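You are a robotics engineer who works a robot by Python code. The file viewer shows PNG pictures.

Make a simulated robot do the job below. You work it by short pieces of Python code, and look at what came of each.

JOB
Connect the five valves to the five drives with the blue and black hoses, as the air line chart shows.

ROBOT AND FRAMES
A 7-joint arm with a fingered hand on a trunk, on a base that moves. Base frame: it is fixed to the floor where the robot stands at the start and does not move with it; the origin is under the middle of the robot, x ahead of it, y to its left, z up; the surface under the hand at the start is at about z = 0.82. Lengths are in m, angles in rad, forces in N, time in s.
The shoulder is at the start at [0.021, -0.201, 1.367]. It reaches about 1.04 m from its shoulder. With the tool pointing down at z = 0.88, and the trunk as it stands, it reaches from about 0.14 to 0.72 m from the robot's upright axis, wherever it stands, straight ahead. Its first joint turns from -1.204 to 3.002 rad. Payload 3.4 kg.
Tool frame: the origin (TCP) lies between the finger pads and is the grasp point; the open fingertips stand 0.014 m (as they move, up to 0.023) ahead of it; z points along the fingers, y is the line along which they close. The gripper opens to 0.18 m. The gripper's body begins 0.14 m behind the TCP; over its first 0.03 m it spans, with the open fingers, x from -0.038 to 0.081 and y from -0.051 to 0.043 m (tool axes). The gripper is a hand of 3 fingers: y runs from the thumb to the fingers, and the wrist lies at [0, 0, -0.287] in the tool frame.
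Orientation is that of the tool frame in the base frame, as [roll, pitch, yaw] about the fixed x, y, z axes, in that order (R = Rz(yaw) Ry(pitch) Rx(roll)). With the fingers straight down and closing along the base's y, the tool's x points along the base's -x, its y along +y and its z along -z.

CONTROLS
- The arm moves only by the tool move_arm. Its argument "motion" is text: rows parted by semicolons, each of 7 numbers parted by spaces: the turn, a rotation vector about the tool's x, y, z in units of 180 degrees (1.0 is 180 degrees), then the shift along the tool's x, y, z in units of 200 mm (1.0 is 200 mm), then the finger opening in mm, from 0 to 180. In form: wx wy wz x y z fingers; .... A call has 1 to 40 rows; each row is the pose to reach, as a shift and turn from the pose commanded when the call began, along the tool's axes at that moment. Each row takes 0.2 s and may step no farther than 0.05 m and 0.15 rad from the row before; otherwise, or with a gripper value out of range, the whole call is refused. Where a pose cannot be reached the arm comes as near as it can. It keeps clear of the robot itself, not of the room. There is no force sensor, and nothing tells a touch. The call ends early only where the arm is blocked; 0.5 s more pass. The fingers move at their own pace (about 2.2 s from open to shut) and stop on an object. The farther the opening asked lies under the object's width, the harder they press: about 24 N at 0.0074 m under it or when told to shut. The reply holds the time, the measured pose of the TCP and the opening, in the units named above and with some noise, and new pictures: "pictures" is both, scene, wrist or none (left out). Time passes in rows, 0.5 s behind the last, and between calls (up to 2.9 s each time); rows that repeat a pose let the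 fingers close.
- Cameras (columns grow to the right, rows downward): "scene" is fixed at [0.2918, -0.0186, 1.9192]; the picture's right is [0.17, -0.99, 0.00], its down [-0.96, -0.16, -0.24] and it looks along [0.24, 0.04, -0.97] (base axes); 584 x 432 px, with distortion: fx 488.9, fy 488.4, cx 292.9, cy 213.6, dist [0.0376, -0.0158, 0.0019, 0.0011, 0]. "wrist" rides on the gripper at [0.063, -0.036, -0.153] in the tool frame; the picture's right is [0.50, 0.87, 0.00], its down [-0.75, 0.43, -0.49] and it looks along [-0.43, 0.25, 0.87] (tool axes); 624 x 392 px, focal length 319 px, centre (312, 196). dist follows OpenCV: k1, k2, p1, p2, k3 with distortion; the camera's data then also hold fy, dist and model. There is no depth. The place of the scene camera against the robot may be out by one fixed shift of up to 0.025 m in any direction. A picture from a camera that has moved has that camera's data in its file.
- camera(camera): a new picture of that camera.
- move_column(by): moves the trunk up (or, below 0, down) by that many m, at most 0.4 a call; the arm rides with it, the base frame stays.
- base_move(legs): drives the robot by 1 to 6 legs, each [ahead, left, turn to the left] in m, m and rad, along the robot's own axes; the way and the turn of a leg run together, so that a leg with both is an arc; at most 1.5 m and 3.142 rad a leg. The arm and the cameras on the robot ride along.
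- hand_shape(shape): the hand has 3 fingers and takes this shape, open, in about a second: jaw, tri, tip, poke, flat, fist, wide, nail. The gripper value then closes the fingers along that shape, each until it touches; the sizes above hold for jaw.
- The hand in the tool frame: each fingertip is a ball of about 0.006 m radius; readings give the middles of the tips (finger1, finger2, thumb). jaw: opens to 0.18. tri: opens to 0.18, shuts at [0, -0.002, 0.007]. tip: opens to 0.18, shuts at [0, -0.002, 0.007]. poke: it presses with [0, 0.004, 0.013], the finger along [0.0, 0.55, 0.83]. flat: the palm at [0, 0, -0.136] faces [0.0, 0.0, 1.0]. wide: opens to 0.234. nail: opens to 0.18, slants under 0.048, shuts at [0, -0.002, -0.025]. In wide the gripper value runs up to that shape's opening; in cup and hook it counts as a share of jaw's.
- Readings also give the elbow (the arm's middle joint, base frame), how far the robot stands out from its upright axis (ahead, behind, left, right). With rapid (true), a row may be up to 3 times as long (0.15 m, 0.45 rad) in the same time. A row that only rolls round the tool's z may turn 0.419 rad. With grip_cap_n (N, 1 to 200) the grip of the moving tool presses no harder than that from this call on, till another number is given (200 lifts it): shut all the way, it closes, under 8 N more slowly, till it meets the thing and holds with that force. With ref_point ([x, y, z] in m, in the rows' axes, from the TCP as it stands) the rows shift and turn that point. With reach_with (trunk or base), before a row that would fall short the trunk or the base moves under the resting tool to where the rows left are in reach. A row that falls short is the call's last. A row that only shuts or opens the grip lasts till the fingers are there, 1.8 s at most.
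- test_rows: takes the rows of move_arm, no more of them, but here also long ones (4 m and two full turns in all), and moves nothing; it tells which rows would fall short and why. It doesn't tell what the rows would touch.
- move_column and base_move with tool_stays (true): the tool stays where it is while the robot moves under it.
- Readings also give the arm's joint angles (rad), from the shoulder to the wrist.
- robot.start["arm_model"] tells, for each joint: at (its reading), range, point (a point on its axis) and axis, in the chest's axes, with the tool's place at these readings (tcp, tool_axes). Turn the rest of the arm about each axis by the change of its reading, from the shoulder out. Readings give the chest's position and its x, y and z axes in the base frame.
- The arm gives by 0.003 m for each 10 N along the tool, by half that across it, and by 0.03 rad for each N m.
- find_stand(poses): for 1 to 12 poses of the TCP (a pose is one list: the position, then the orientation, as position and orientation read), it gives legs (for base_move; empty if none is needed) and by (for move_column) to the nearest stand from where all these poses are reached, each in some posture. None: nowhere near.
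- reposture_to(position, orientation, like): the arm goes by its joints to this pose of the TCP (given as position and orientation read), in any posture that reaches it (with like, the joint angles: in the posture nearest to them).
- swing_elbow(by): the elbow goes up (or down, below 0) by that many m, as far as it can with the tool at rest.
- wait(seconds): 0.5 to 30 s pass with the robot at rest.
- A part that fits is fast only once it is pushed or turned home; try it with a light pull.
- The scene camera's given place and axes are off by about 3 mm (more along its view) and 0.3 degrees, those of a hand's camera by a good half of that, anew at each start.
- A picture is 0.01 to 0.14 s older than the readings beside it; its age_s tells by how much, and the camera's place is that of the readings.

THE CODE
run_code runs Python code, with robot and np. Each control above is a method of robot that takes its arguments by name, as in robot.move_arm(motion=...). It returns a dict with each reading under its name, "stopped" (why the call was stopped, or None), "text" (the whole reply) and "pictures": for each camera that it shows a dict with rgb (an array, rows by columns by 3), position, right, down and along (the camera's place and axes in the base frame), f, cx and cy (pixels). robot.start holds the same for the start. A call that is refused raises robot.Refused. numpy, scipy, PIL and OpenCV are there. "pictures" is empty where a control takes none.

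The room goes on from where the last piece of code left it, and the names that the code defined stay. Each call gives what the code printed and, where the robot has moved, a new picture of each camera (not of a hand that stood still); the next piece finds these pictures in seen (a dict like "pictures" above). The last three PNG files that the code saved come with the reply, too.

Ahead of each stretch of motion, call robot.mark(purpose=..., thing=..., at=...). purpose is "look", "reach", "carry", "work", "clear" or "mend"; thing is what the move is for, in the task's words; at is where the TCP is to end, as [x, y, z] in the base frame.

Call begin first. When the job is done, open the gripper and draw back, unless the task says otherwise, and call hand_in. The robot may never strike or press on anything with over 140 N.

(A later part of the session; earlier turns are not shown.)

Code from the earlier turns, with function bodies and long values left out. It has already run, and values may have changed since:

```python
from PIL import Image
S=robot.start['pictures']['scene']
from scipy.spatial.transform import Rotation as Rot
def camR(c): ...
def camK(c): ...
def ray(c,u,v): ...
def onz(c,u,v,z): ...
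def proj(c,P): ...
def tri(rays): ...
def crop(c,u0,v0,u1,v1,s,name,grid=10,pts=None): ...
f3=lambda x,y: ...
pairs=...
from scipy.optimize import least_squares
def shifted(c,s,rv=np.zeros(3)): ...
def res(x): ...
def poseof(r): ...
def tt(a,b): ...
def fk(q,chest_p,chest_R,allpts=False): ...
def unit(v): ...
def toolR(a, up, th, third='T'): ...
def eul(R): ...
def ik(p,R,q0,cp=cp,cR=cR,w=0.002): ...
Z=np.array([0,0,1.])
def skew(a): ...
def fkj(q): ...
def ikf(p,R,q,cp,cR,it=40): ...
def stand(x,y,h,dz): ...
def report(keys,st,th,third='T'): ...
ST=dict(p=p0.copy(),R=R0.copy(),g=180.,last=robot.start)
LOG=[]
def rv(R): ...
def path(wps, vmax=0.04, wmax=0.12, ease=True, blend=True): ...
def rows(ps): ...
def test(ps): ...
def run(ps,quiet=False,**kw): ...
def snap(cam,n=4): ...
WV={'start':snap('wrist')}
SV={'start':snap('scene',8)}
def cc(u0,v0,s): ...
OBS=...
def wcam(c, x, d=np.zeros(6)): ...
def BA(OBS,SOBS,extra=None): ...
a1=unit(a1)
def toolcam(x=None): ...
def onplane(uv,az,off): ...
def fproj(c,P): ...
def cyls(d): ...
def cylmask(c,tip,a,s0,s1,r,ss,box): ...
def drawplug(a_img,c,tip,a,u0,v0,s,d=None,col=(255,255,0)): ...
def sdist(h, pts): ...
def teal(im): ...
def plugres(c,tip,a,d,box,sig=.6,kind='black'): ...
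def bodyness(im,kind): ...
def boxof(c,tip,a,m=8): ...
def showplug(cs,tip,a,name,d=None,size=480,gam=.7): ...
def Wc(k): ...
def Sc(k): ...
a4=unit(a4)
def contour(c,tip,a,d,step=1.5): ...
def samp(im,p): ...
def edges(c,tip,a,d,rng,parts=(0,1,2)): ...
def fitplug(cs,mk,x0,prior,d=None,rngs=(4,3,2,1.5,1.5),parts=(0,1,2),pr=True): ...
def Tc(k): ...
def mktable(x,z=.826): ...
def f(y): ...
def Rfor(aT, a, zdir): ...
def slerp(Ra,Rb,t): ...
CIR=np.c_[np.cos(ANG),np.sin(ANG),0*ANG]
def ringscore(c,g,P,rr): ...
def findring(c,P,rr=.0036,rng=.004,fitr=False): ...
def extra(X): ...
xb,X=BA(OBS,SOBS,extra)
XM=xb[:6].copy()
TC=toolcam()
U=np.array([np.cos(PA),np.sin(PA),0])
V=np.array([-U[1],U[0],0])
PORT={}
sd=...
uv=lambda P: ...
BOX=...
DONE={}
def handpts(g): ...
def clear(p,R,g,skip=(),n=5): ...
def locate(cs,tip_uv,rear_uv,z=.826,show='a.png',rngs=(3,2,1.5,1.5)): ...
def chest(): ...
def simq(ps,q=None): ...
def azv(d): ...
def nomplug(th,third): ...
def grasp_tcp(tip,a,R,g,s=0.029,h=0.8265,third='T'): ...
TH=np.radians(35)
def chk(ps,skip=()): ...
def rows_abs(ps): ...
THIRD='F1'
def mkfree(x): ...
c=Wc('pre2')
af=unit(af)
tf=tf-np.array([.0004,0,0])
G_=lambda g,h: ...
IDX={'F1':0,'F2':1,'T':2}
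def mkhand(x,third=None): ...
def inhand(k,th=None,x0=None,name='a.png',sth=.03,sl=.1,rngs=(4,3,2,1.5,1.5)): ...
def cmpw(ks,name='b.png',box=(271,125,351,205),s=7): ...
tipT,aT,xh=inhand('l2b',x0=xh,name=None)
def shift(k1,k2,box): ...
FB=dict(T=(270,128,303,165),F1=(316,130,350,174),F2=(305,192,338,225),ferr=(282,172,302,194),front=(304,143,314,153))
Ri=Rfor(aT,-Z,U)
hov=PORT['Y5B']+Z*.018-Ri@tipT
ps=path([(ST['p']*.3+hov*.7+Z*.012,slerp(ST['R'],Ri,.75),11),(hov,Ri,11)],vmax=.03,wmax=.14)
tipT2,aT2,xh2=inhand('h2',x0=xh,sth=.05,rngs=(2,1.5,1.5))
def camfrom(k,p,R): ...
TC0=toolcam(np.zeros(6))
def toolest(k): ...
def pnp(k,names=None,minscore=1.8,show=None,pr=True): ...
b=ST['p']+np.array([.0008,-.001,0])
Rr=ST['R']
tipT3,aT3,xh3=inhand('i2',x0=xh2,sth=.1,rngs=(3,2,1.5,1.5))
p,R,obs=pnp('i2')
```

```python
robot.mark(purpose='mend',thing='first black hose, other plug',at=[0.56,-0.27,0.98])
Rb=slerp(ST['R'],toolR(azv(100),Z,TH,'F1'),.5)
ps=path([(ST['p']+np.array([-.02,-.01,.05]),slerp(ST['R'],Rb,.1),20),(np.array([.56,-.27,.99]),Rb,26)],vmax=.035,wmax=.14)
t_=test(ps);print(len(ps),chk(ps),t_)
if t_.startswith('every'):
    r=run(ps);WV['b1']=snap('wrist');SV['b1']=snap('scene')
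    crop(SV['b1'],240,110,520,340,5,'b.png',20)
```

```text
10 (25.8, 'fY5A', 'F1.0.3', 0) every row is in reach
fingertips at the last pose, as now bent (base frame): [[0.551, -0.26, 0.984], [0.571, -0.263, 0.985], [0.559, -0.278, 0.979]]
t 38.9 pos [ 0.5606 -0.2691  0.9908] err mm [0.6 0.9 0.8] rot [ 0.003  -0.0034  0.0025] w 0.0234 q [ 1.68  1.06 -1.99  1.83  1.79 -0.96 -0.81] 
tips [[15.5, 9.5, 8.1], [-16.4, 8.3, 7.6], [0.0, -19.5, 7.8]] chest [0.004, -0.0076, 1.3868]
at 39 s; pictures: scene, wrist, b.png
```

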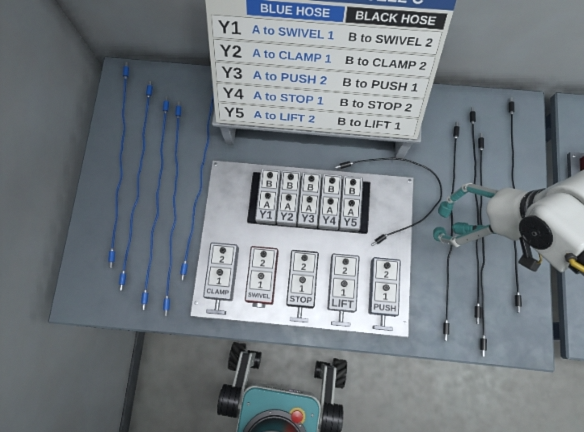

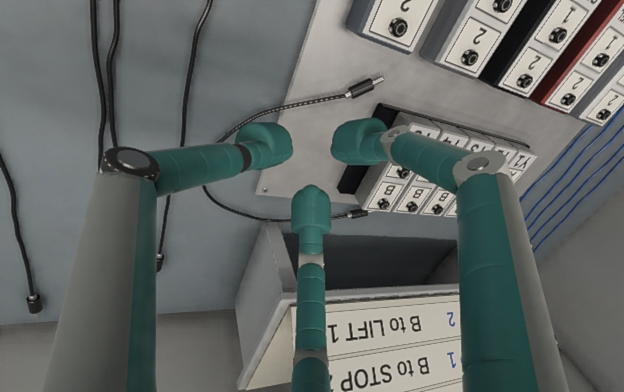

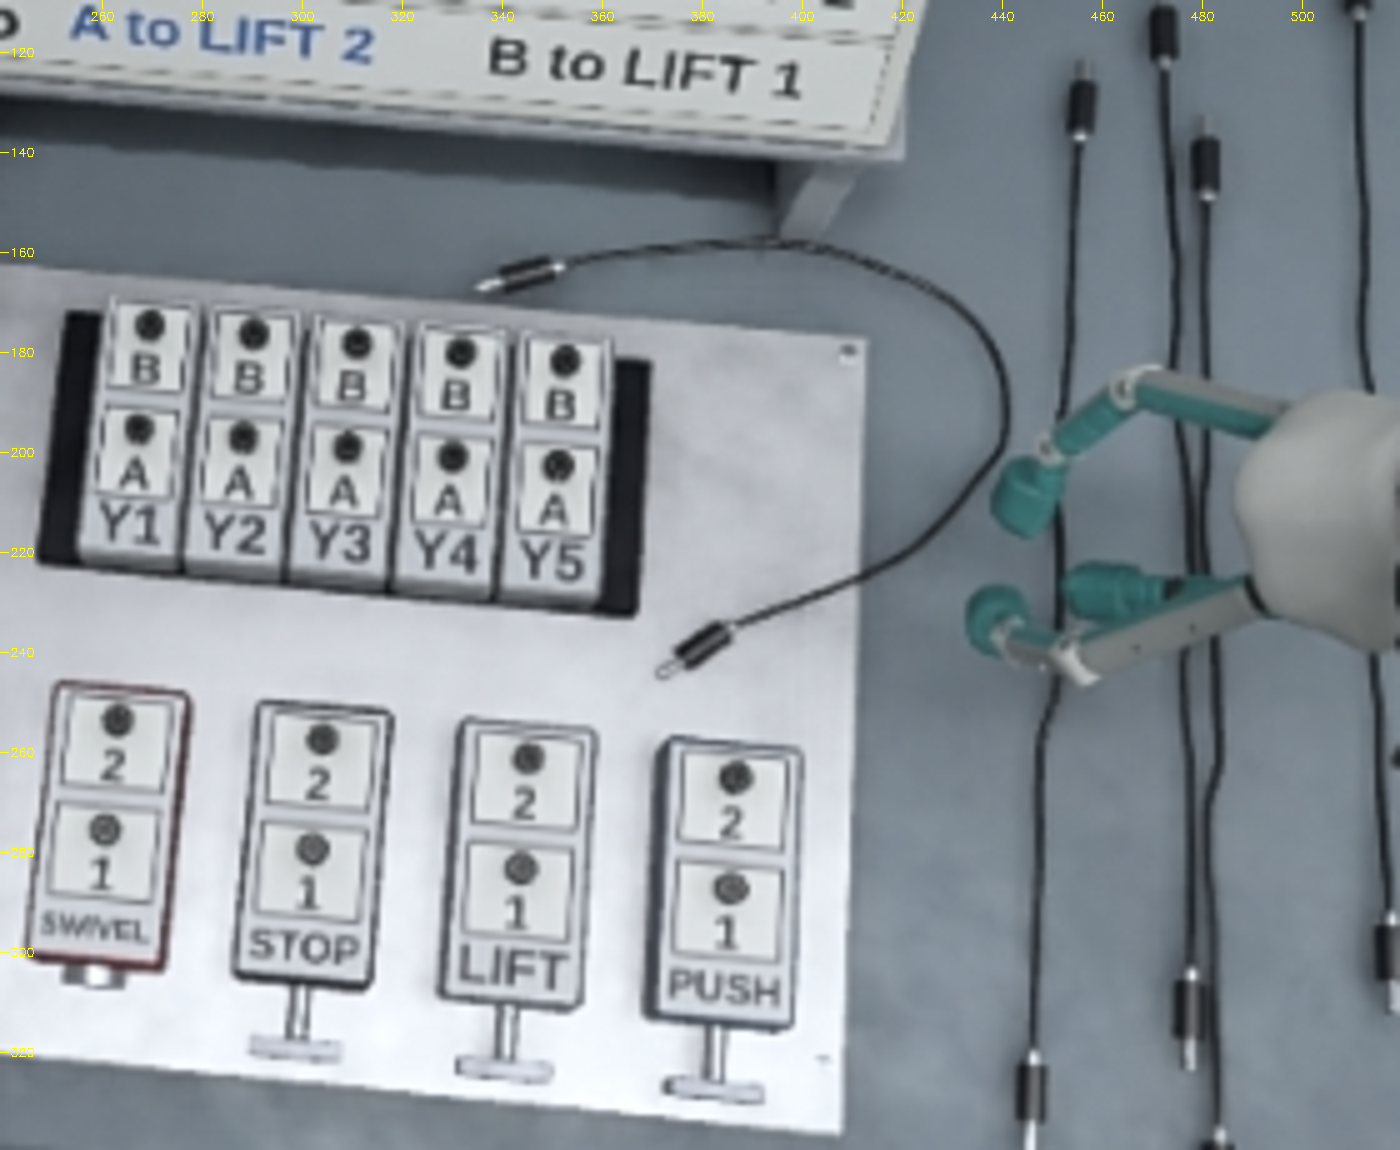

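```python
p,R,obs=pnp('b1',minscore=1.2);cb=camfrom('b1',p,R)
tn,an=locate([cb,Sc('b1')],(383,79),(346,96),.8325,'a.png');print(tn,an,np.degrees(np.arctan2(an[1],an[0])))
for th in(35,40,45):
    R=toolR(an,Z,np.radians(th),'F1');p=grasp_tcp(tn,an,R,22,h=.8325,third='F1');print(th,clear(p,R,22))
    for dz in(0,-.1,-.2):
        c_,cR_=chest();q,e,P=ikf(p,R,np.array(ST['last']['joint angles']),c_+Z*dz,cR_);print('  ',dz,q.round(2),round(e,3))
print(robot.find_stand(poses=[list(p)+list(eul(R))])['text'])
def boxedges(b):
    u0,u1,v0,v1,z0,z1=b;return [U*u+V*v+Z*z for u,v,z in((u0,v0,z1),(u1,v0,z1),(u1,v1,z1),(u0,v1,z1),(u1,v0,.8265),(u0,v0,.8265))]
BOX['PUSH']=(.3645,.482,-.2132-.0285,-.2132+.0285,.8,.860)
crop(WV['b1'],330,0,470,90,10,'b.png',pts=fproj(cb,boxedges(BOX['PUSH'])))
crop(WV['mid'],430,150,530,230,10,'c.png',pts=fproj(Wc('mid'),boxedges(BOX['PUSH'])))
```

```text
{'LIFT2': (1.8, [0.2, 1.1]), 'PUSH2': (3.0, [0.4, 1.0])} 
corr [-0.3 -0.5 -0.3 -0.6  0.   0.2] res px [-0.1  0.1 -0.  -0.2] vs cmd [-0.8  0.1  0. ] [ 1.7 -2.2  1.9]
edges [[17, 42, 15], [11, 19, 3]] rms 0.51
[ 0.5248 -0.148   0.8325] [-0.704   0.7102  0.    ] 134.75193715766557
35 [(1.4, 'plate', 'T.0.3'), (7.9, 'table', 'T.0.3'), (16.6, 'vbase', 'F2.0.0'), (33.5, 'PUSH', 'T.0.0'), (38.5, 'valves', 'F2.0.0')]
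   0 [ 1.06  0.19 -0.9   0.24  1.56 -1.91 -1.32] 0.149
   -0.1 [ 1.2   0.27 -1.3   0.33  2.01 -1.94 -1.21] 0.01
   -0.2 [ 1.42  0.51 -1.66  0.81  2.44 -1.83 -0.99] 0.0
40 [(2.3, 'plate', 'T.0.3'), (8.8, 'table', 'T.0.3'), (16.6, 'vbase', 'F2.0.0'), (33.5, 'PUSH', 'T.0.0'), (38.5, 'valves', 'F1.0.0')]
   0 [ 1.08  0.17 -0.99  0.21  1.59 -1.84 -1.34] 0.072
   -0.1 [ 1.3   0.43 -1.68  0.7   2.32 -1.71 -1.11] 0.0
   -0.2 [ 1.46  0.58 -1.7   0.97  2.4  -1.72 -0.93] 0.0
45 [(3.2, 'plate', 'T.0.3'), (9.7, 'table', 'T.0.3'), (16.6, 'vbase', 'F2.0.0'), (32.8, 'PUSH', 'F1.0.2'), (37.4, 'valves', 'F1.0.5')]
   0 [ 1.12  0.23 -1.38  0.34  1.93 -1.71 -1.27] 0.009
   -0.1 [ 1.35  0.52 -1.73  0.92  2.3  -1.58 -1.02] 0.0
   -0.2 [ 1.51  0.62 -1.74  1.11  2.36 -1.62 -0.87] 0.0
legs: [[0.075, 0.0, 0.0]]
by: -0.2
at 39 s; pictures: scene, wrist, a.png, b.png, c.png
```

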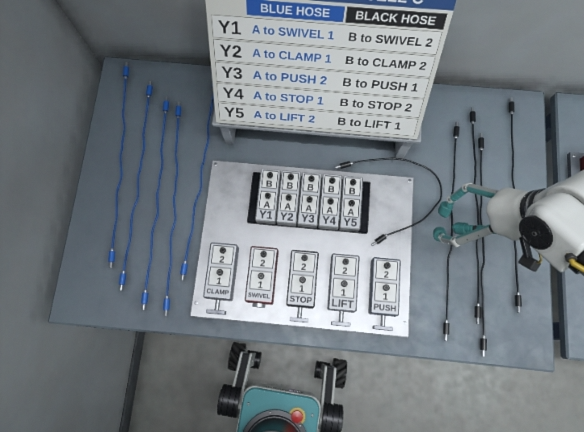

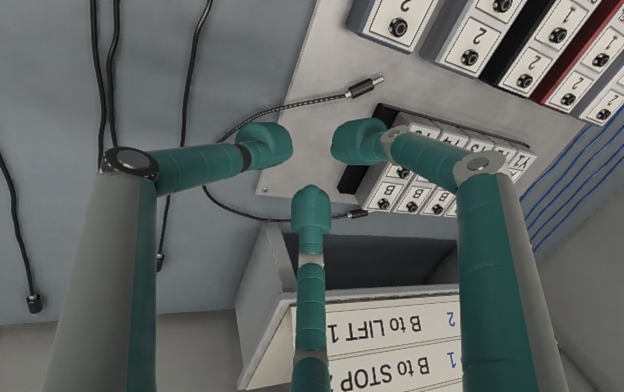

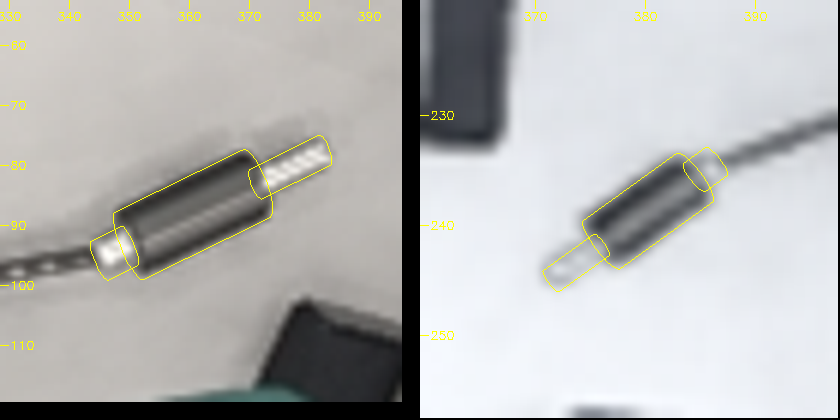

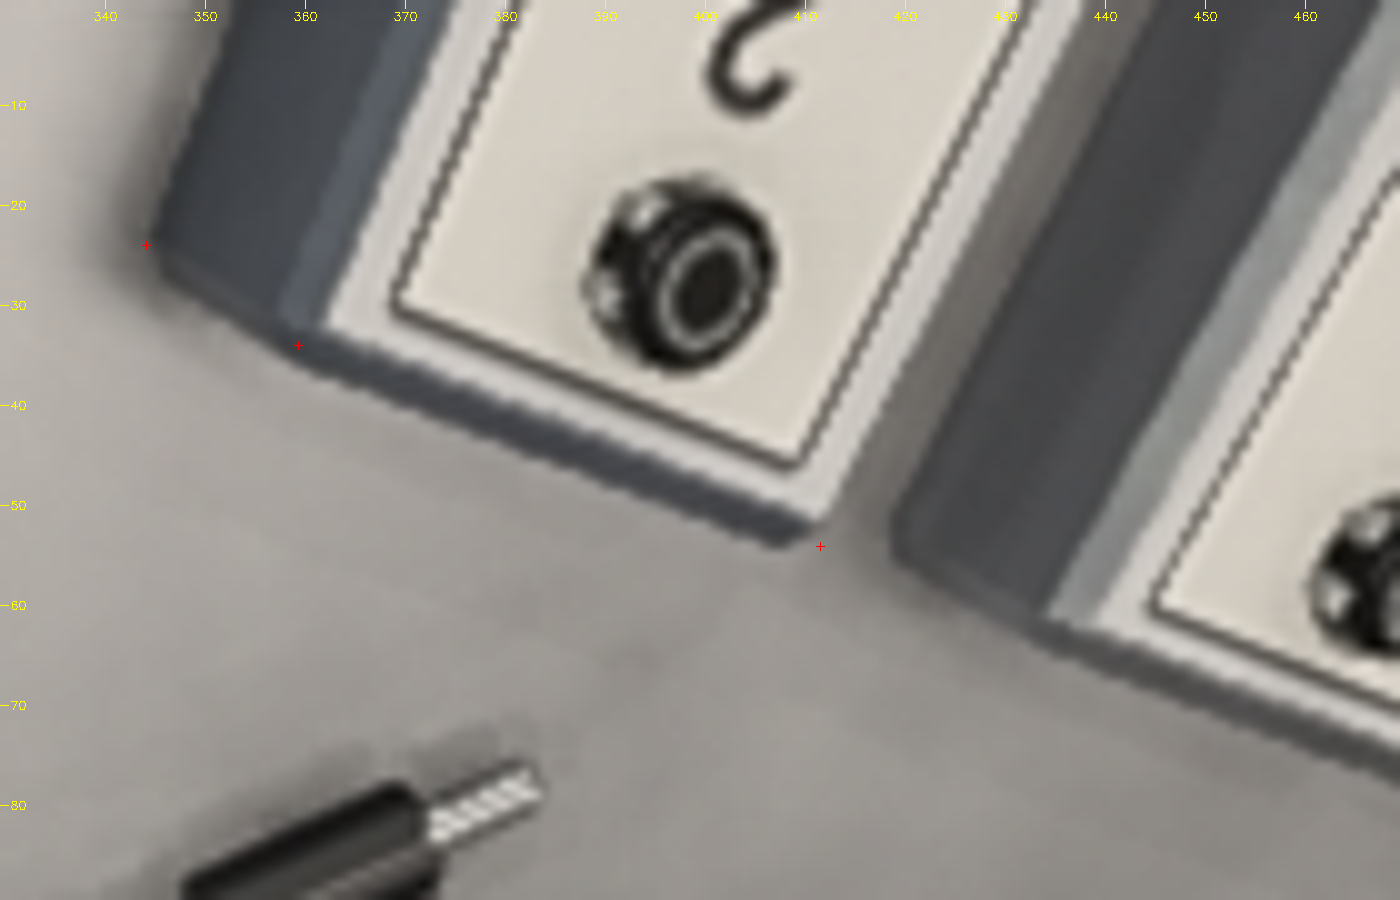

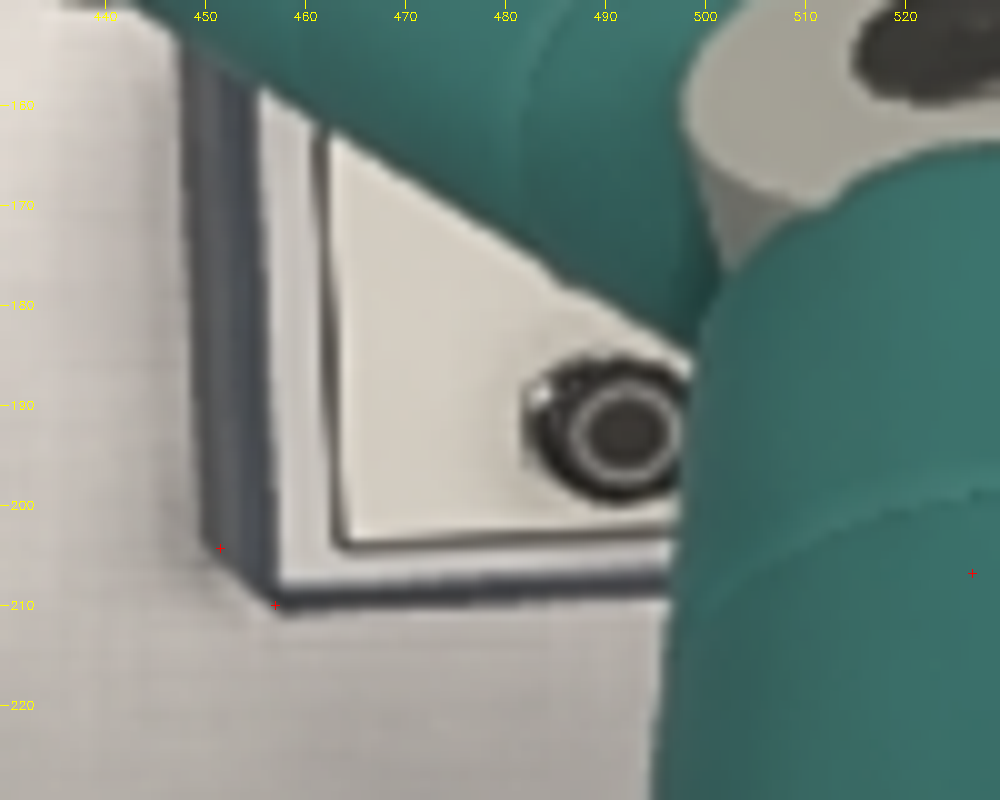

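```python
def sync(r,keepR=True):
    ST['last']=r;LOG.append(r);p,R=poseof(r);print('sync: moved',np.round((p-ST['p'])*1e3,1),np.round(rv(R@ST['R'].T)*1e3,1),'chest',r['chest position'],r['robot x, y, heading'],r['stopped']);return p,R
TH=np.radians(37)
Rg=toolR(an,Z,TH,THIRD);pg=grasp_tcp(tn,an,Rg,24,h=.8325,third=THIRD)
print(clear(ST['p']-Z*.12,ST['R'],26))
robot.mark(purpose='mend',thing='first black hose, other plug',at=[float(v) for v in pg])
r=robot.move_column(by=-.12);sync(r);print(r['text'])
```

```text
[(36.3, 'table', 'T.0.3'), (48.1, 'plate', 'F1.0.3'), (55.2, 'PUSH', 'F1.0.8'), (73.2, 'fPUSH2', 'F1.1.0'), (100.4, 'fPUSH1', 'F1.1.0')]
sync: moved [  -0.8    0.3 -119.8] [ 3.1 -2.4  3.5] chest [0.0115, -0.0078, 1.2624] [0.0003, -0.0004, -0.001] None
clock: 41.0
position: [0.5592, -0.2697, 0.8702]
orientation: [2.779, 0.015, 3.026]
width: 0.0234
shape: jaw
fingertips: [[0.0155, 0.0095, 0.0081], [-0.0164, 0.0083, 0.0076], [0.0, -0.0195, 0.0078]]
joint angles: [1.093, 1.091, -1.206, 1.859, 1.559, -1.274, -0.766]
elbow: [0.2135, -0.5278, 1.1737]
trunk travel left (down, up): [-0.369, 0.174]
robot x, y, heading: [0.0003, -0.0004, -0.001]
stands out: [0.622, 0.256, 0.238, 0.614]
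chest position: [0.0115, -0.0078, 1.2624]
chest axes: [[0.9996, 0.0001, -0.0291], [0.0, 1.0, 0.0053], [0.0291, -0.0053, 0.9996]]
at 41 s; pictures: scene, wrist
```

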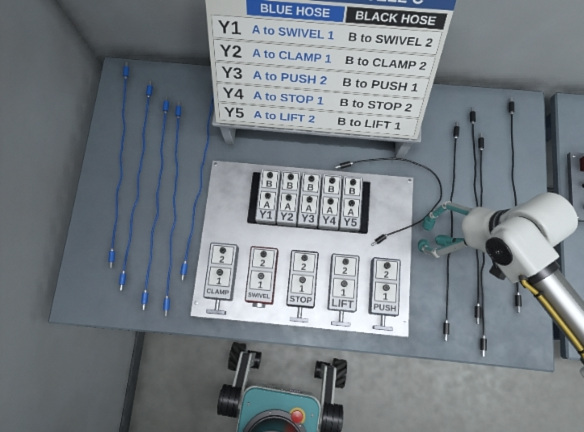

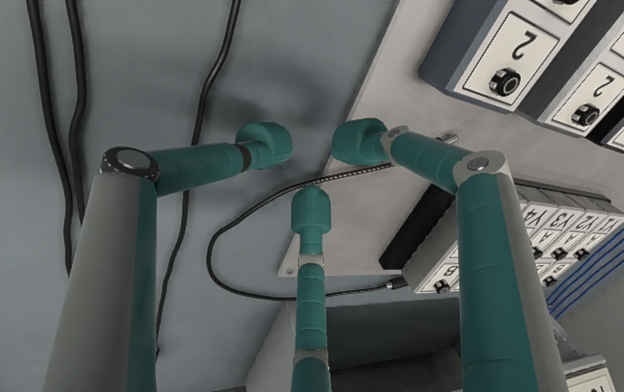

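```python
ST['p']=ST['p']-Z*.12
pre=pg+Z*.016-an*.010
ps=path([(ST['p']*.4+pre*.6+Z*.012,slerp(ST['R'],Rg,.7),26),(pre,Rg,26)],vmax=.03,wmax=.14)
t_=test(ps+[(pg-Z*.004,Rg,26)]);print(len(ps),chk(ps),t_)
def refine(k,tip,a,z,name='a.png',c=None):
    c=c or camfrom(k,*toolest(k));x0=np.r_[(tip-a*.025)[:2],np.arctan2(a[1],a[0])]
    x,E=fitplug([c],lambda x:mktable(x,z),x0,lambda x:(x-x0)/[.005,.005,.3],rngs=(5,4,3,2,1.5));t,b=mktable(x,z)
    print('plug',t,b,'moved mm',np.round((x-x0)[:2]*1e3,1),'deg',np.degrees(x[2]-x0[2]).round(1))
    if name: showplug([c],t,b,name,size=560)
    return t,b
if t_.startswith('every'):
    r=run(ps);WV['pre3']=snap('wrist');SV['pre3']=snap('scene')
    tn2,an2=refine('pre3',tn,an,.8325)
```

```text
8 (17.5, 'plate', 'T.0.3', 7) every row is in reach
fingertips at the last pose, as now bent (base frame): [[0.533, -0.156, 0.849], [0.556, -0.157, 0.827], [0.533, -0.179, 0.827]]
t 43.3 pos [ 0.5519 -0.1748  0.8609] err mm [-0.5  1.   1. ] rot [-0.0009 -0.0007 -0.0007] w 0.0234 q [ 1.19  0.5  -1.17  0.84  2.01 -1.89 -0.92] 
tips [[15.5, 9.5, 8.1], [-16.4, 8.3, 7.6], [0.0, -19.5, 7.8]] chest [0.0116, -0.0056, 1.2621]
edges [[19, 55, 27]] rms 0.42
plug [ 0.524  -0.146   0.8325] [-0.6941  0.7198  0.    ] moved mm [-1.1  1.8] deg -0.8
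at 43 s; pictures: scene, wrist, a.png
```

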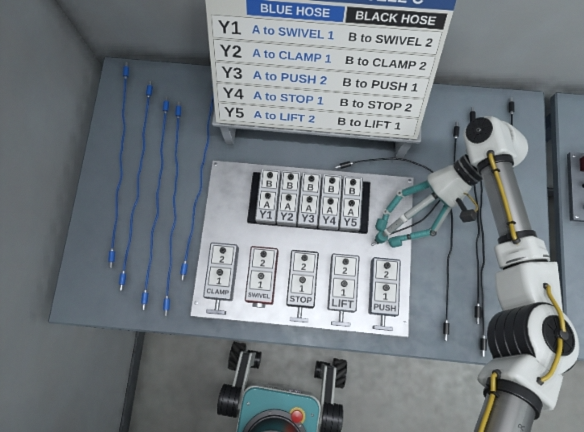

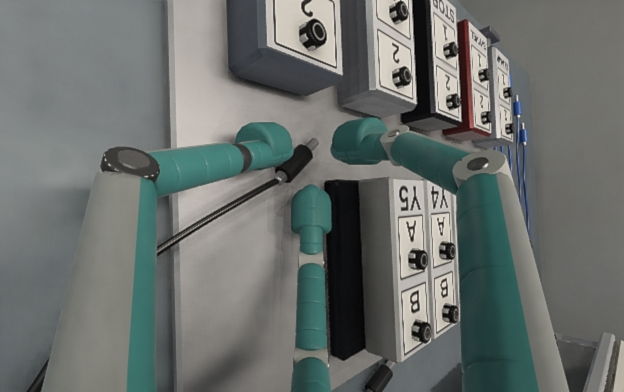

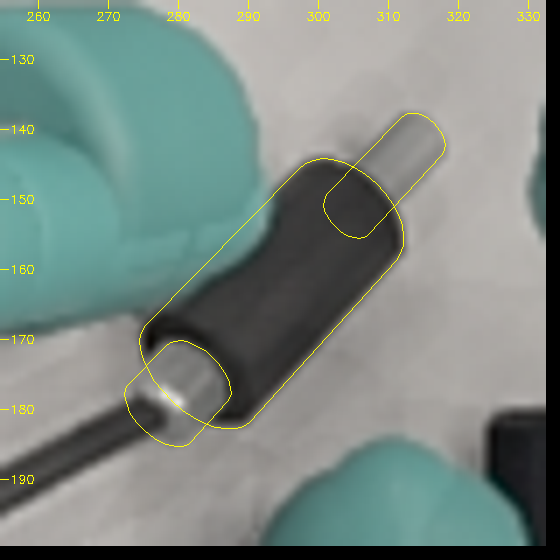

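```python
RO={}
def collect(k,minscore=1.0,rng=.003):
    p0_,R0_=toolest(k);c=camfrom(k,p0_,R0_);obs={}
    for n,P in PORT.items():
        if n in DONE: continue
        Q=camR(c)@(P-c['position']);u=fproj(c,P)[0]
        if Q[2]<.03 or Q[2]>.34 or not(8<u[0]<616 and 8<u[1]<384): continue
        rim=fproj(c,P+CIR[::4]*.0055).round().astype(int).clip(0,[623,391])
        if teal(c['f32'][rim[:,1],rim[:,0]]).mean()>.15: continue
        F_,uv_,sc,_=findring(c,P,.00383,rng=rng)
        if sc>minscore and np.linalg.norm(F_-P)<.0042: obs[n]=(uv_,sc,F_-P)
    RO[k]=obs;return obs
for k in('mid','pre1','l1','h1','c2','h2','i2','b1','pre3'):
    o=collect(k);print(k,{n:(round(float(v[1]),1),np.round(v[2][:2]*1e3,1).tolist()) for n,v in o.items()})
def ports(y):
    Uu=np.array([np.cos(y[0]),np.sin(y[0]),0]);Vv=np.array([-Uu[1],Uu[0],0]);o=np.array([y[1],y[2],0]);D={}
    for i in range(1,6):
        for s_,du in(('A',-.5),('B',.5)): D['Y%d%s'%(i,s_)]=o+Uu*du*y[4]+Vv*y[5]*(3-i)+Z*y[3]
    for i,k in enumerate(sd):
        for n,du in(('1',0),('2',y[8])): D[k+n]=o+Uu*(y[7]+du)+Vv*(y[9]*(2-i)+y[10])+Z*y[6]
    return D
Y0=np.array([.068,*PORT['Y3A'][:2]+U[:2]*.024,.8762,.048,.046,.8683,-.199,.0468,.0882,0.])
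def BA2(pr=True):
    vs=[k for k in RO if RO[k]];est={k:toolest(k) for k in vs}
    def f(x,pr=False):
        tc=toolcam(x[:6]);D=ports(x[6:17]);r=[x[:3]/.002,(x[3:6]-[.0016,-.0016,0])/.003,(x[6:17]-Y0)/.005,[x[16]/.0003]]
        for i,k in enumerate(vs):
            d=x[17+6*i:23+6*i];p=est[k][0]+d[:3];R=Rot.from_rotvec(d[3:]).as_matrix()@est[k][1]
            P=(np.array([D[n] for n in RO[k]])-p)@R;e=fproj(tc,P)-np.array([v[0] for v in RO[k].values()]);sg=np.array([.2 if v[1]>1.8 else .4 for v in RO[k].values()])
            r+=[(e/sg[:,None]).ravel(),d[:3]/.0006,d[3:]/.001]
            if pr: print(k,np.round(d*1e3,1),np.round(np.abs(e).max(1),1))
        return np.concatenate(r)
    s=least_squares(f,np.r_[XM,Y0,np.zeros(6*len(vs))],x_scale=.001,loss='soft_l1');f(s.x,pr)
    sd_=np.sqrt(np.diag(np.linalg.inv(s.jac.T@s.jac)));print('mount',np.round(s.x[:6]*1e3,2),'+-',np.round(sd_[:6]*1e3,2),'old',np.round(XM*1e3,2));print('panel',np.round(s.x[6:17]*1e3,2),'\n+-',np.round(sd_[6:17]*1e3,2),'\nold',np.round(Y0*1e3,2))
    return s.x
x2=BA2()
```

```text
mid {'Y5A': (3.7, [0.5, 0.2]), 'LIFT1': (3.5, [-0.5, -0.6]), 'LIFT2': (4.1, [-0.1, -0.4])}
pre1 {'PUSH1': (5.6, [-0.7, 0.2])}
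l1 {}
h1 {'Y4B': (4.0, [1.0, -0.4]), 'Y5A': (5.6, [0.8, -0.5]), 'Y5B': (3.2, [0.9, -0.5])}
c2 {'Y2B': (1.5, [1.5, 2.7]), 'Y3B': (2.1, [1.5, 2.2]), 'Y4B': (2.3, [1.5, 1.8]), 'Y5B': (2.9, [1.3, 1.4])}
h2 {'Y2B': (1.2, [0.8, 0.3]), 'Y3B': (1.6, [0.8, -0.1]), 'Y4B': (2.0, [0.7, -0.5]), 'Y5A': (5.6, [0.6, -0.6])}
i2 {'Y1B': (1.3, [1.2, 2.6]), 'Y2B': (1.1, [1.2, 1.8]), 'Y3B': (1.5, [1.1, 1.0]), 'Y4B': (2.3, [1.2, 0.2]), 'Y5A': (3.3, [0.6, -0.4])}
b1 {'STOP1': (1.1, [-0.1, 1.2]), 'LIFT2': (1.8, [0.2, 1.1]), 'PUSH2': (3.0, [0.4, 1.0])}
pre3 {'Y5B': (1.5, [0.5, 4.0]), 'LIFT2': (1.4, [-2.3, 3.3]), 'PUSH2': (4.6, [-2.3, 2.3])}
mid [ 0.4  0.1 -0.1  0.  -0.  -0.3] [0.  0.1 0. ]
pre1 [-0.2 -0.1  0.1  0.   0.   0. ] [0.]
h1 [ 0.1  0.1  0.3  0.  -0.1 -0.1] [0.  0.1 0.1]
c2 [-0.1  0.  -0.3 -0.3  0.   0.1] [0.1 0.  0.1 0.1]
h2 [-0.2  0.   0.3  0.1 -0.   0.3] [0.  0.  0.1 0.1]
i2 [ 0.2  0.1 -0.3 -0.2  0.   0.1] [0.1 0.1 0.1 0.1 0.1]
b1 [-0.1  0.  -0.1 -0.1 -0.  -0.1] [0.1 0.2 0. ]
pre3 [ 0.  -0.3  0.  -0.  -0.1 -0.1] [0.1 0.1 0. ]
mount [ 0.45  0.1   0.1   4.18 -0.71  1.51] +- [0.51 0.46 0.53 1.54 1.74 1.59] old [ 0.98 -1.26  0.2   6.89  0.88 -0.23]
panel [  70.42  619.92    3.82  878.43   47.73   45.77  870.43 -198.85   46.99   87.59    0.04] 
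+- [1.64 0.44 0.65 0.61 0.25 0.2  0.67 0.57 0.24 0.31 0.28] 
old [  68.    620.32    5.04  876.2    48.     46.    868.3  -199.     46.8    88.2     0.  ]
at 43 s; pictures: none, as the robot has not moved
```

```python
POSE={}
def adopt(x2):
    global XM,TC,PORT,U,V
    vs=[k for k in RO if RO[k]]
    for i,k in enumerate(vs):
        e=toolest(k);d=x2[17+6*i:23+6*i];POSE[k]=(e[0]+d[:3],Rot.from_rotvec(d[3:]).as_matrix()@e[1])
    XM=x2[:6].copy();TC=toolcam();PORT=ports(x2[6:17]);U=np.array([np.cos(x2[6]),np.sin(x2[6]),0]);V=np.array([-U[1],U[0],0])
adopt(x2)
def Wc(k): return camfrom(k,*(POSE.get(k) or toolest(k)))
fr=lambda ks,t,a:mkfree(fitplug([Wc(k) for k in ks],mkfree,np.r_[(t-a*.025)[:2],np.arctan2(a[1],a[0]),t[2]+.001,0],lambda x:np.array([x[4]/.01]),rngs=(3,3,2,1.5))[0])
print('k1n on plate',fr(['b1','pre3'],tn2,an2))
print('k1n on plate, first',fr(['h1','pre2'],np.array([.6044,-.1799,.8325]),np.array([.8975,.4409,0])))
print('k1f',fr(['h1','pre2'],tf,af))
print('k4n',fr(['mid','pre1','g1d','l1'],np.array([.329,-.408,.826]),a4))
print('k1n',fr(['mid','g1'],np.array([.325,-.284,.826]),a1))
for n in('screw','screw2','plateNR','P1NR','wNR','V5ANR','V5BFR','k2','k3','k4','k5'):
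    rs=[ray(Wc(k),*o[n]) for k,o in OBS.items() if n in o]+([ray(Wc('pre2'),285.3,96.3)] if n=='screw' else []);P,e=tri(rs);print(n,P,np.round(e,4))
# scene camera against the refined ports
Ps=np.array([PORT[k]-Z*.001 for k in PORT]);us=[]
for k in PORT: us.append(f3(*(pairs[k][0] if k[0]=='Y' else sd[k[:-1]][int(k[-1])-1])))
us=np.array(us)
s=least_squares(lambda x:np.r_[((fproj(shifted(S,x[:3],x[3:]),Ps)-us)/.25).ravel(),x[:3]/.015,x[3:]/.005],xb[6:12],x_scale=.001);print(s.x*1e3,np.sqrt(np.mean(s.fun[:40]**2))*.25);xs_=s.x
for k in('pre3','pre2','b1'): print(k,fproj(TC,WV[k]['tips']).round(1).tolist())
crop(WV['pre3'],270,125,360,215,10,'a.png',pts=fproj(TC,np.mean([WV[k]['tips'] for k in('pre3','pre2')],0)))
```

```text
edges [[17, 42, 14], [19, 54, 26]] rms 0.46
k1n on plate (array([ 0.5252, -0.1475,  0.8335]), array([-0.6929,  0.721 ,  0.0011]))
edges [[36, 74, 16], [4, 21, 31]] rms 0.52
k1n on plate, first (array([ 0.6052, -0.1798,  0.8343]), array([0.8896, 0.4564, 0.0184]))
edges [[11, 39, 0], [9, 61, 24]] rms 0.43
k1f (array([ 0.7126, -0.2449,  0.8247]), array([ 0.8361,  0.5485, -0.0069]))
edges [[14, 39, 13], [10, 43, 17], [20, 59, 26], [20, 52, 22]] rms 0.42
k4n (array([ 0.3297, -0.4079,  0.8248]), array([-0.999 , -0.0445, -0.002 ]))
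edges [[17, 42, 15], [19, 37, 22]] rms 0.78
k1n (array([ 0.3259, -0.2821,  0.8236]), array([-0.9941, -0.0548, -0.0938]))
screw [ 0.6902 -0.2165  0.8287] [0.0003 0.001  0.0005 0.0014]
screw2 [ 0.371  -0.2384  0.8279] [0.0003 0.0004 0.0001]
plateNR [ 0.3442 -0.2484  0.8282] [0.0004 0.0004]
P1NR [ 0.4071 -0.2087  0.8616] [0.0003 0.0005 0.0008]
wNR [ 0.3826 -0.2158  0.8607] [0.0002 0.0002]
V5ANR [ 0.5742 -0.1072  0.8707] [0.0005 0.0006 0.0003]
V5BFR [ 0.6621 -0.101   0.8705] [0. 0.]
k2 [ 0.8295 -0.3112  0.8259] [0.0001 0.0001]
k3 [ 0.8728 -0.3456  0.8254] [0.0002 0.0002]
k4 [ 0.8094 -0.3702  0.8259] [0.0007 0.0007]
k5 [ 0.9117 -0.4342  0.8251] [0.0004 0.0004]
[  7.723    4.5317 -17.1922   4.1109  -4.6332  -6.8188] 0.14653043826147977
pre3 [[340.7, 150.9], [309.2, 195.0], [279.5, 149.1]]
pre2 [[340.7, 151.0], [310.7, 196.2], [278.4, 150.2]]
b1 [[340.7, 150.9], [309.2, 195.0], [279.5, 149.1]]
at 43 s; pictures: a.png
```

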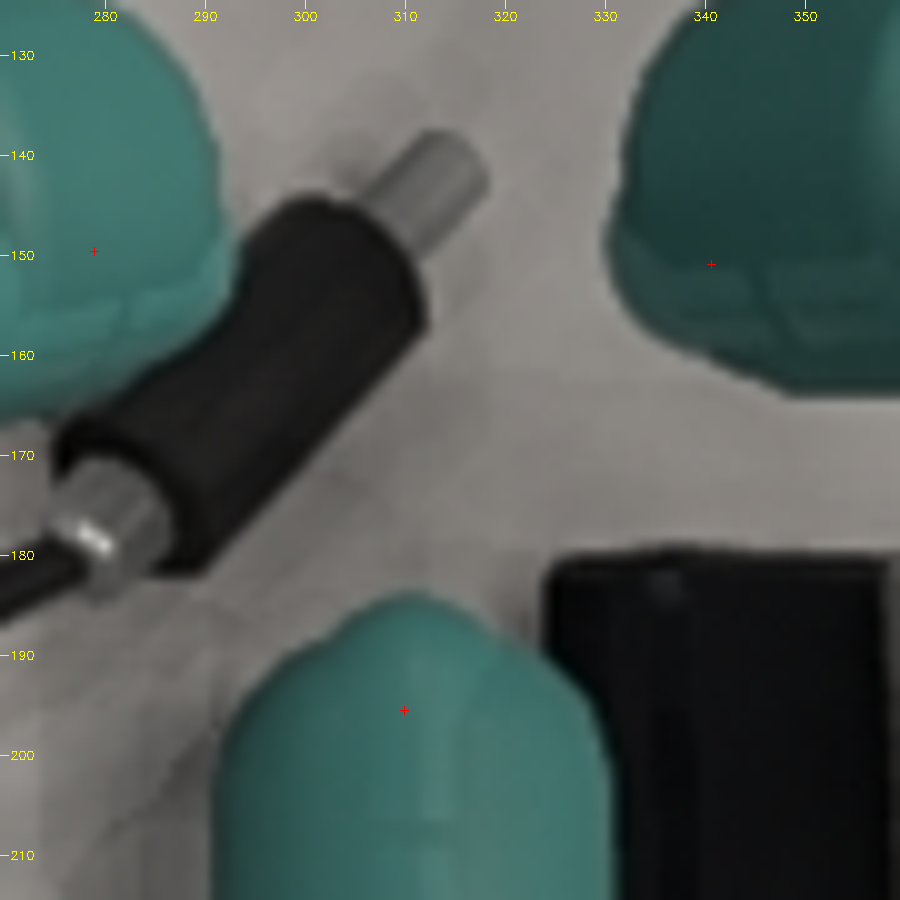

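```python
S1=shifted(S,xs_[:3],xs_[3:]);ZT,ZP=.8256,.8336
ou,ov=np.mean([uv(PORT[k]) for k in PORT if k[0]=='Y'],0)[:2]
pc=uv(np.array([.3438,-.2484,.828]))
BOX={'table':(0.26,1.0,-.6,.55,.7,.82),'plate':(pc[0],2*0+pc[0]+.36,pc[1],2*ov-pc[1],.8,.828),'vbase':(ou-.084,ou+.036,ov-.135,ov+.135,.8,.84),'valves':(ou-.080,ou+.039,ov-.114,ov+.114,.8,.870),
 'footR':(.72,.9,-.252,-.232,.8,.96),'footL':(.72,.9,.15,.168,.8,.96),'wall':(-1,2,.50,.6,0,2)}
for k in sd:
    P=uv(PORT[k+'1']);BOX[k]=(P[0]-.056,P[0]+.0625,P[1]-.029,P[1]+.029,.8,.862);BOX[k+'rod']=(P[0]-.088,P[0]-.056,P[1]-.02,P[1]+.02,.8,.853)
for k,P in PORT.items(): BOX['f'+k]=(P@U-.006,P@U+.006,P@V-.006,P@V+.006,.8,P[2])
cor=U*BOX['PUSH'][1]+V*BOX['PUSH'][2]+Z*.862;print('corner',cor,fproj(Wc('b1'),cor),fproj(Wc('pre3'),cor))
tn2,an2=refine('pre3',tn,an,ZP,name=None,c=Wc('pre3'))
off=ST['p']-POSE['pre3'][0];print('cmd-true',off*1e3)
def pinch(tip,a,th,s=.030,press=.003,cap=4):
    Rg=toolR(a,Z,th,THIRD);z=tip[2]+.0004;G_=lambda g,h:grasp_tcp(tip,a,Rg,g,s=s,h=z+h,third=THIRD)
    return [(G_(25,.008)-a*.003,slerp(ST['R'],Rg,.7),25),(G_(24,.0015),Rg,24),(G_(22,-press+.001),Rg,22),(G_(16,-press),Rg,17),(G_(16,-press),Rg,11),(G_(16,-press),Rg,11)]
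ps=[(p+off,R,g) for p,R,g in pinch(tn2,an2,TH)]
b,Rg=ps[-1][0],ps[-1][1]
ps+=[(b+Z*h,Rg,11) for h in (.006,.018,.034,.048,.056)]
r=run(ps,grip_cap_n=4)
WV['l3']=snap('wrist');SV['l3']=snap('scene')
tipT,aT,xh=inhand('l3')
crop(WV['pre3'],200,0,360,120,8,'b.png',pts=fproj(Wc('pre3'),boxedges((*BOX['PUSH'],))))
```

```text
corner [ 0.4983 -0.2094  0.862 ] [[358.4821  34.4228]] [[262.9792  49.3569]]
edges [[19, 54, 25]] rms 0.37
plug [ 0.5253 -0.1475  0.8336] [-0.6908  0.723   0.    ] moved mm [0.1 0.2] deg -1.1
cmd-true [ 0.6081 -0.0137 -0.2384]
t 46.3 pos [ 0.5464 -0.1692  0.8981] err mm [-1.2  1.   1.5] rot [-0.0024 -0.0006 -0.0018] w 0.0154 q [ 1.21  0.58 -1.16  1.    2.07 -1.87 -0.79] 
tips [[6.6, 4.5, 6.6], [-10.1, 6.3, 7.0], [0.4, -12.9, 5.5]] chest [0.0115, -0.0058, 1.2617]
edges [[0, 36, 31]] rms 0.32
centre [-4.6 -3.3  8.9] tip [ 9.9  4.1 30.4] a [0.5388 0.2735 0.7968] theta 37.1 ball dist [12.3, 11.0, 11.1] s [20.7, 28.9, 29.7] pinch above axis 1.4
at 46 s; pictures: scene, wrist, a.png, b.png
```

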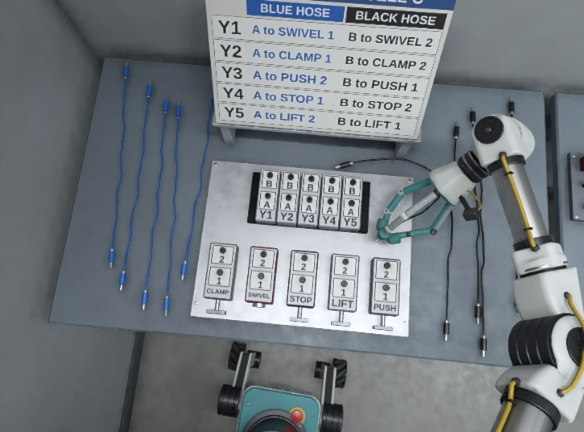

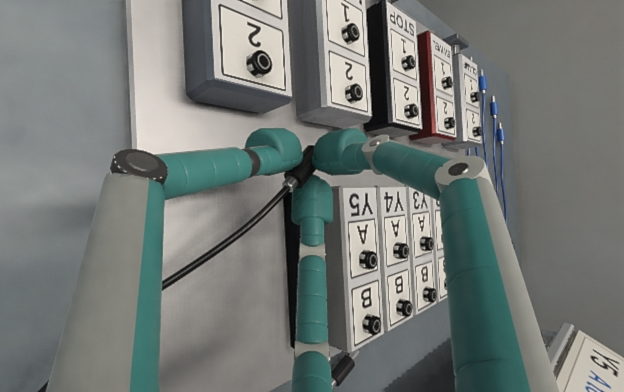

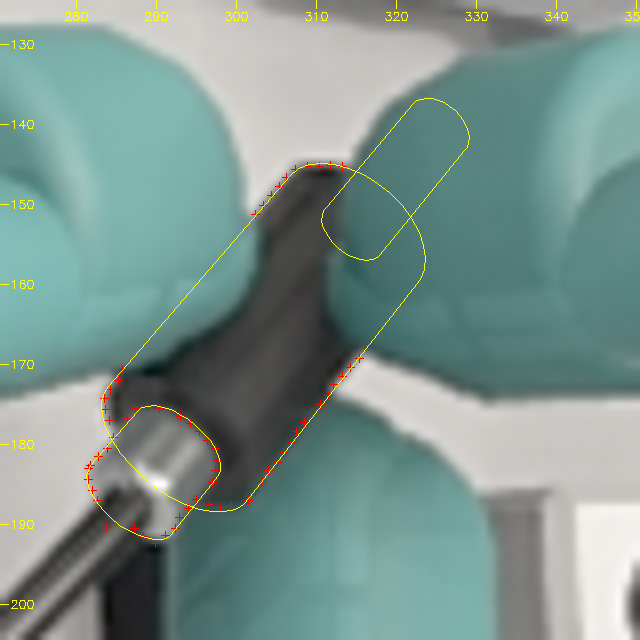

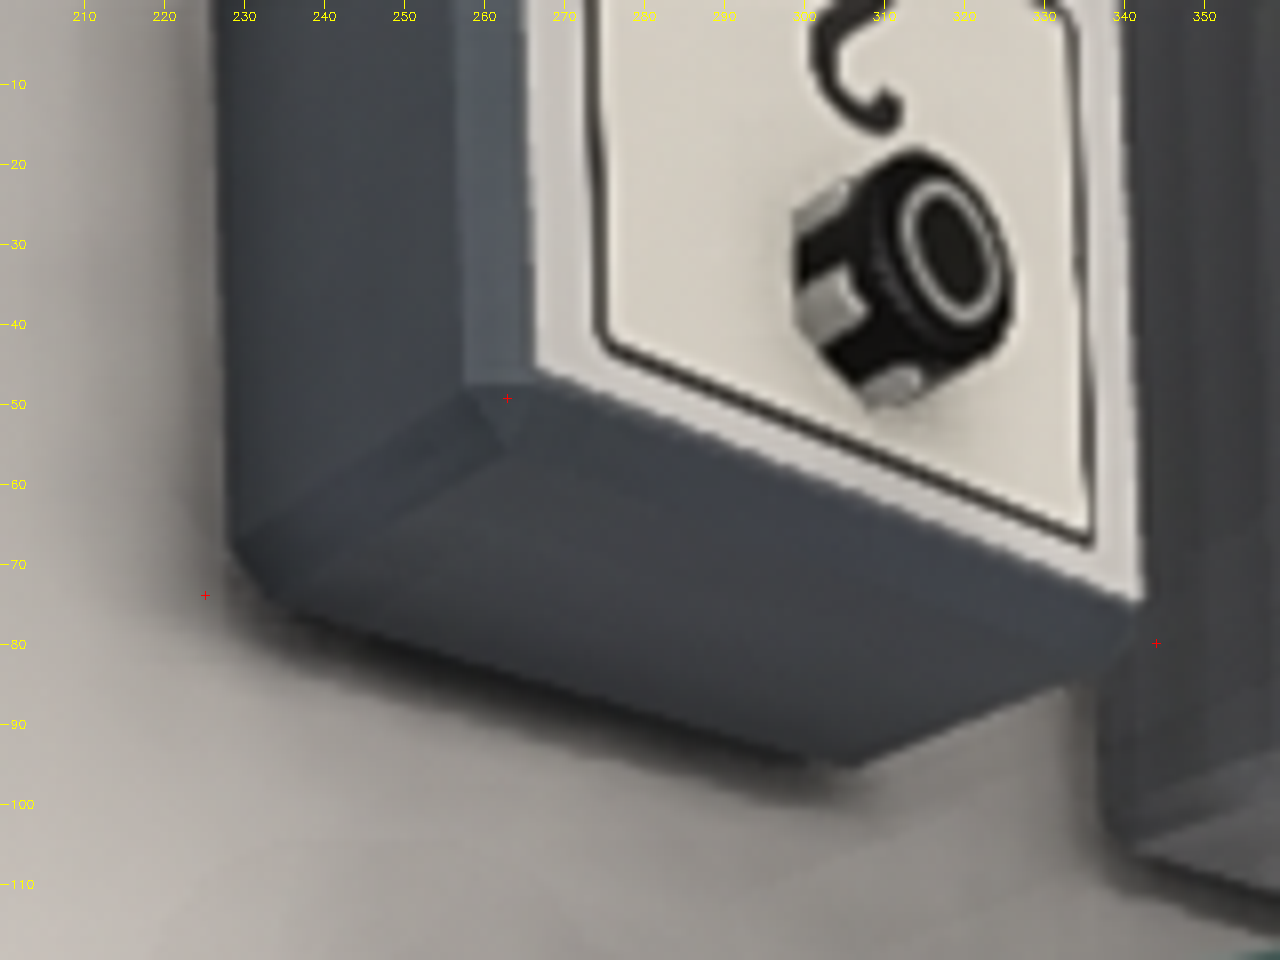

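```python
def seatpose(cor,az,tipT,aT,tips,ahead=.001):
    i3=IDX[THIRD];m=np.mean([tips[i] for i in range(3) if i!=i3],0);s_=(tipT-m)@aT;axp=tipT-aT*s_
    a=azv(az);R=Rfor(aT,a,-Z);return cor-a*ahead+Z*.0057-R@axp,R
p,R,obs=pnp('l3',minscore=1.3);off=ST['p']-p
pS,RS=seatpose(cor,143,tipT,aT,WV['l3']['tips']);pS=pS+off
robot.mark(purpose='work',thing='seat the black hose plug between the fingers',at=[float(v) for v in pS-Z*.008])
ps=path([(pS+Z*.012,RS,11),(pS+Z*.002,RS,11)],vmax=.025)+[(pS-Z*h,RS,11) for h in(.002,.005,.007)]
print(len(ps),chk(ps),test(ps))
r=run(ps);WV['s3']=snap('wrist')
t3,a3,x3=inhand('s3',x0=xh,sth=.1,rngs=(6,4,3,2,1.5));cmpw(['l3','s3'],s=9)
```

```text
{'Y5A': (2.1, [-0.1, 0.3]), 'Y5B': (2.4, [0.1, -0.2]), 'LIFT1': (1.6, [0.1, 0.0]), 'LIFT2': (1.8, [-0.2, 0.2]), 'PUSH2': (5.0, [-0.0, -0.1])} 
corr [ 0.   0.  -0.  -0.2  0.1  0.3] res px [-0.2  0.2  0.2 -0.1  0.  -0.2 -0.2  0.1  0.1  0. ] vs cmd [-0.7  0.7  0.7] [-2.5  0.2 -2.4]
8 (1.9, 'PUSH', 'T.0.0', 7) every row is in reach
fingertips at the last pose, as now bent (base frame): [[0.494, -0.205, 0.872], [0.506, -0.202, 0.86], [0.493, -0.219, 0.861]]
t 48.3 pos [ 0.5025 -0.2113  0.8739] err mm [ 1.1 -0.3  4.1] rot [0.0044 0.0021 0.001 ] w 0.0162 q [ 1.2   0.65 -1.27  1.08  2.09 -1.91 -0.89] 
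tips [[10.0, 5.0, 6.6], [-8.6, 5.8, 5.2], [0.4, -12.9, 5.5]] chest [0.0116, -0.006, 1.2619]
edges [[0, 43, 31]] rms 0.37
centre [-1.2 -2.   6.7] tip [13.2  5.3 28.4] a [0.5306 0.2726 0.8026] theta 36.6 ball dist [10.7, 10.5, 10.6] s [19.2, 30.0, 30.1] pinch above axis -1.8
at 48 s; pictures: scene, wrist, a.png, b.png
```

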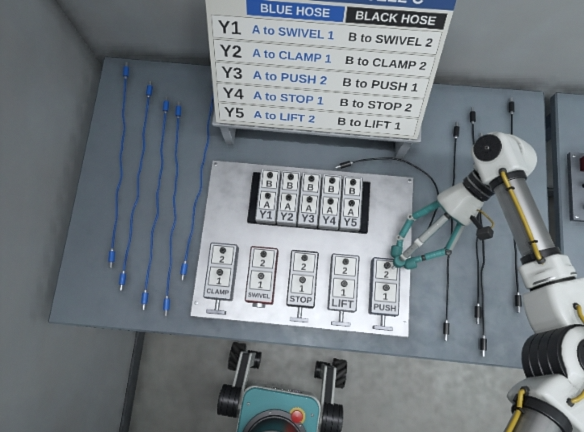

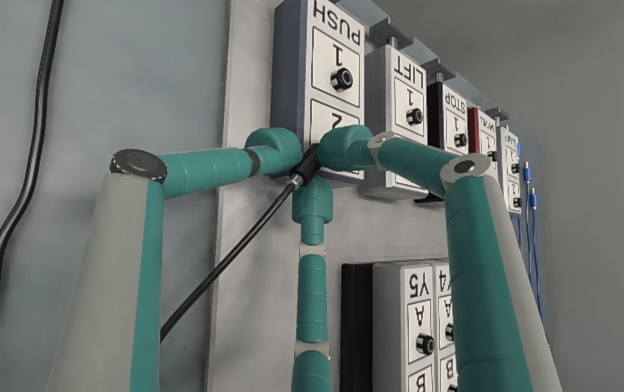

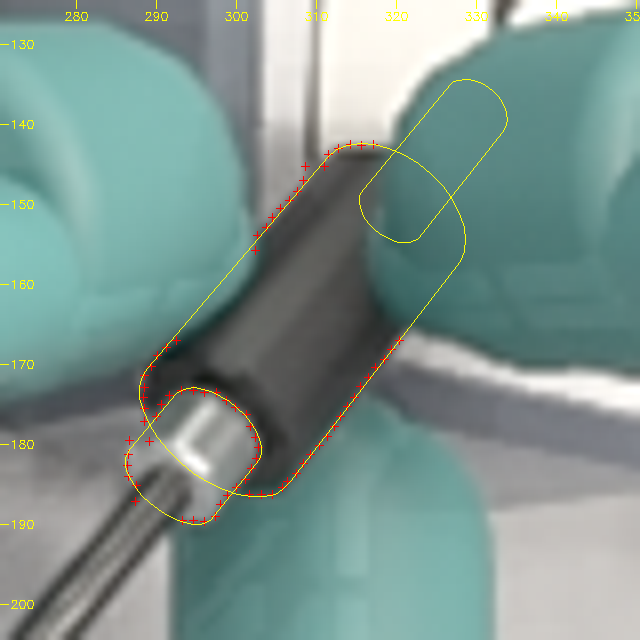

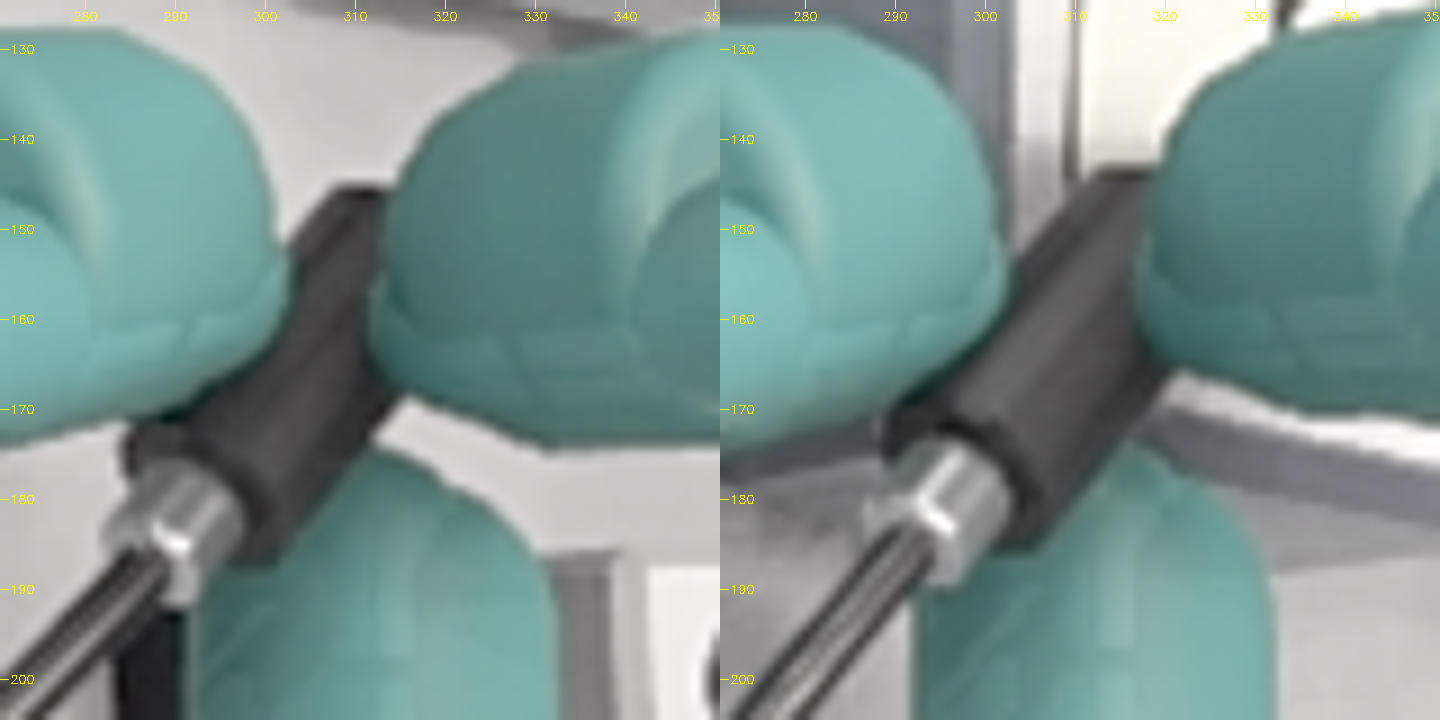

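```python
b=ST['p'].copy()
r=run([(b-Z*.0025,RS,11),(b-Z*.0025,RS,0),(b-Z*.0025,RS,0)],grip_cap_n=8);WV['s3b']=snap('wrist')
t3,a3,x3=inhand('s3b',x0=x3,sth=.1,rngs=(6,4,3,2,1.5));cmpw(['s3','s3b'],s=9)
```

```text
t 49.2 pos [ 0.5025 -0.2124  0.8716] err mm [ 1.1 -1.4  4.3] rot [0.0078 0.0033 0.0004] w 0.0162 q [ 1.2   0.64 -1.27  1.06  2.09 -1.92 -0.9 ] 
tips [[10.0, 5.0, 6.6], [-7.9, 6.6, 5.6], [-0.1, -12.2, 5.3]] chest [0.0115, -0.0063, 1.2613]
edges [[0, 43, 30]] rms 0.38
centre [-0.7 -1.1  6.7] tip [13.6  6.1 28.4] a [0.5321 0.2678 0.8032] theta 36.5 ball dist [10.0, 10.3, 10.5] s [19.7, 29.6, 30.8] pinch above axis -2.2
at 49 s; pictures: scene, wrist, a.png, b.png
```

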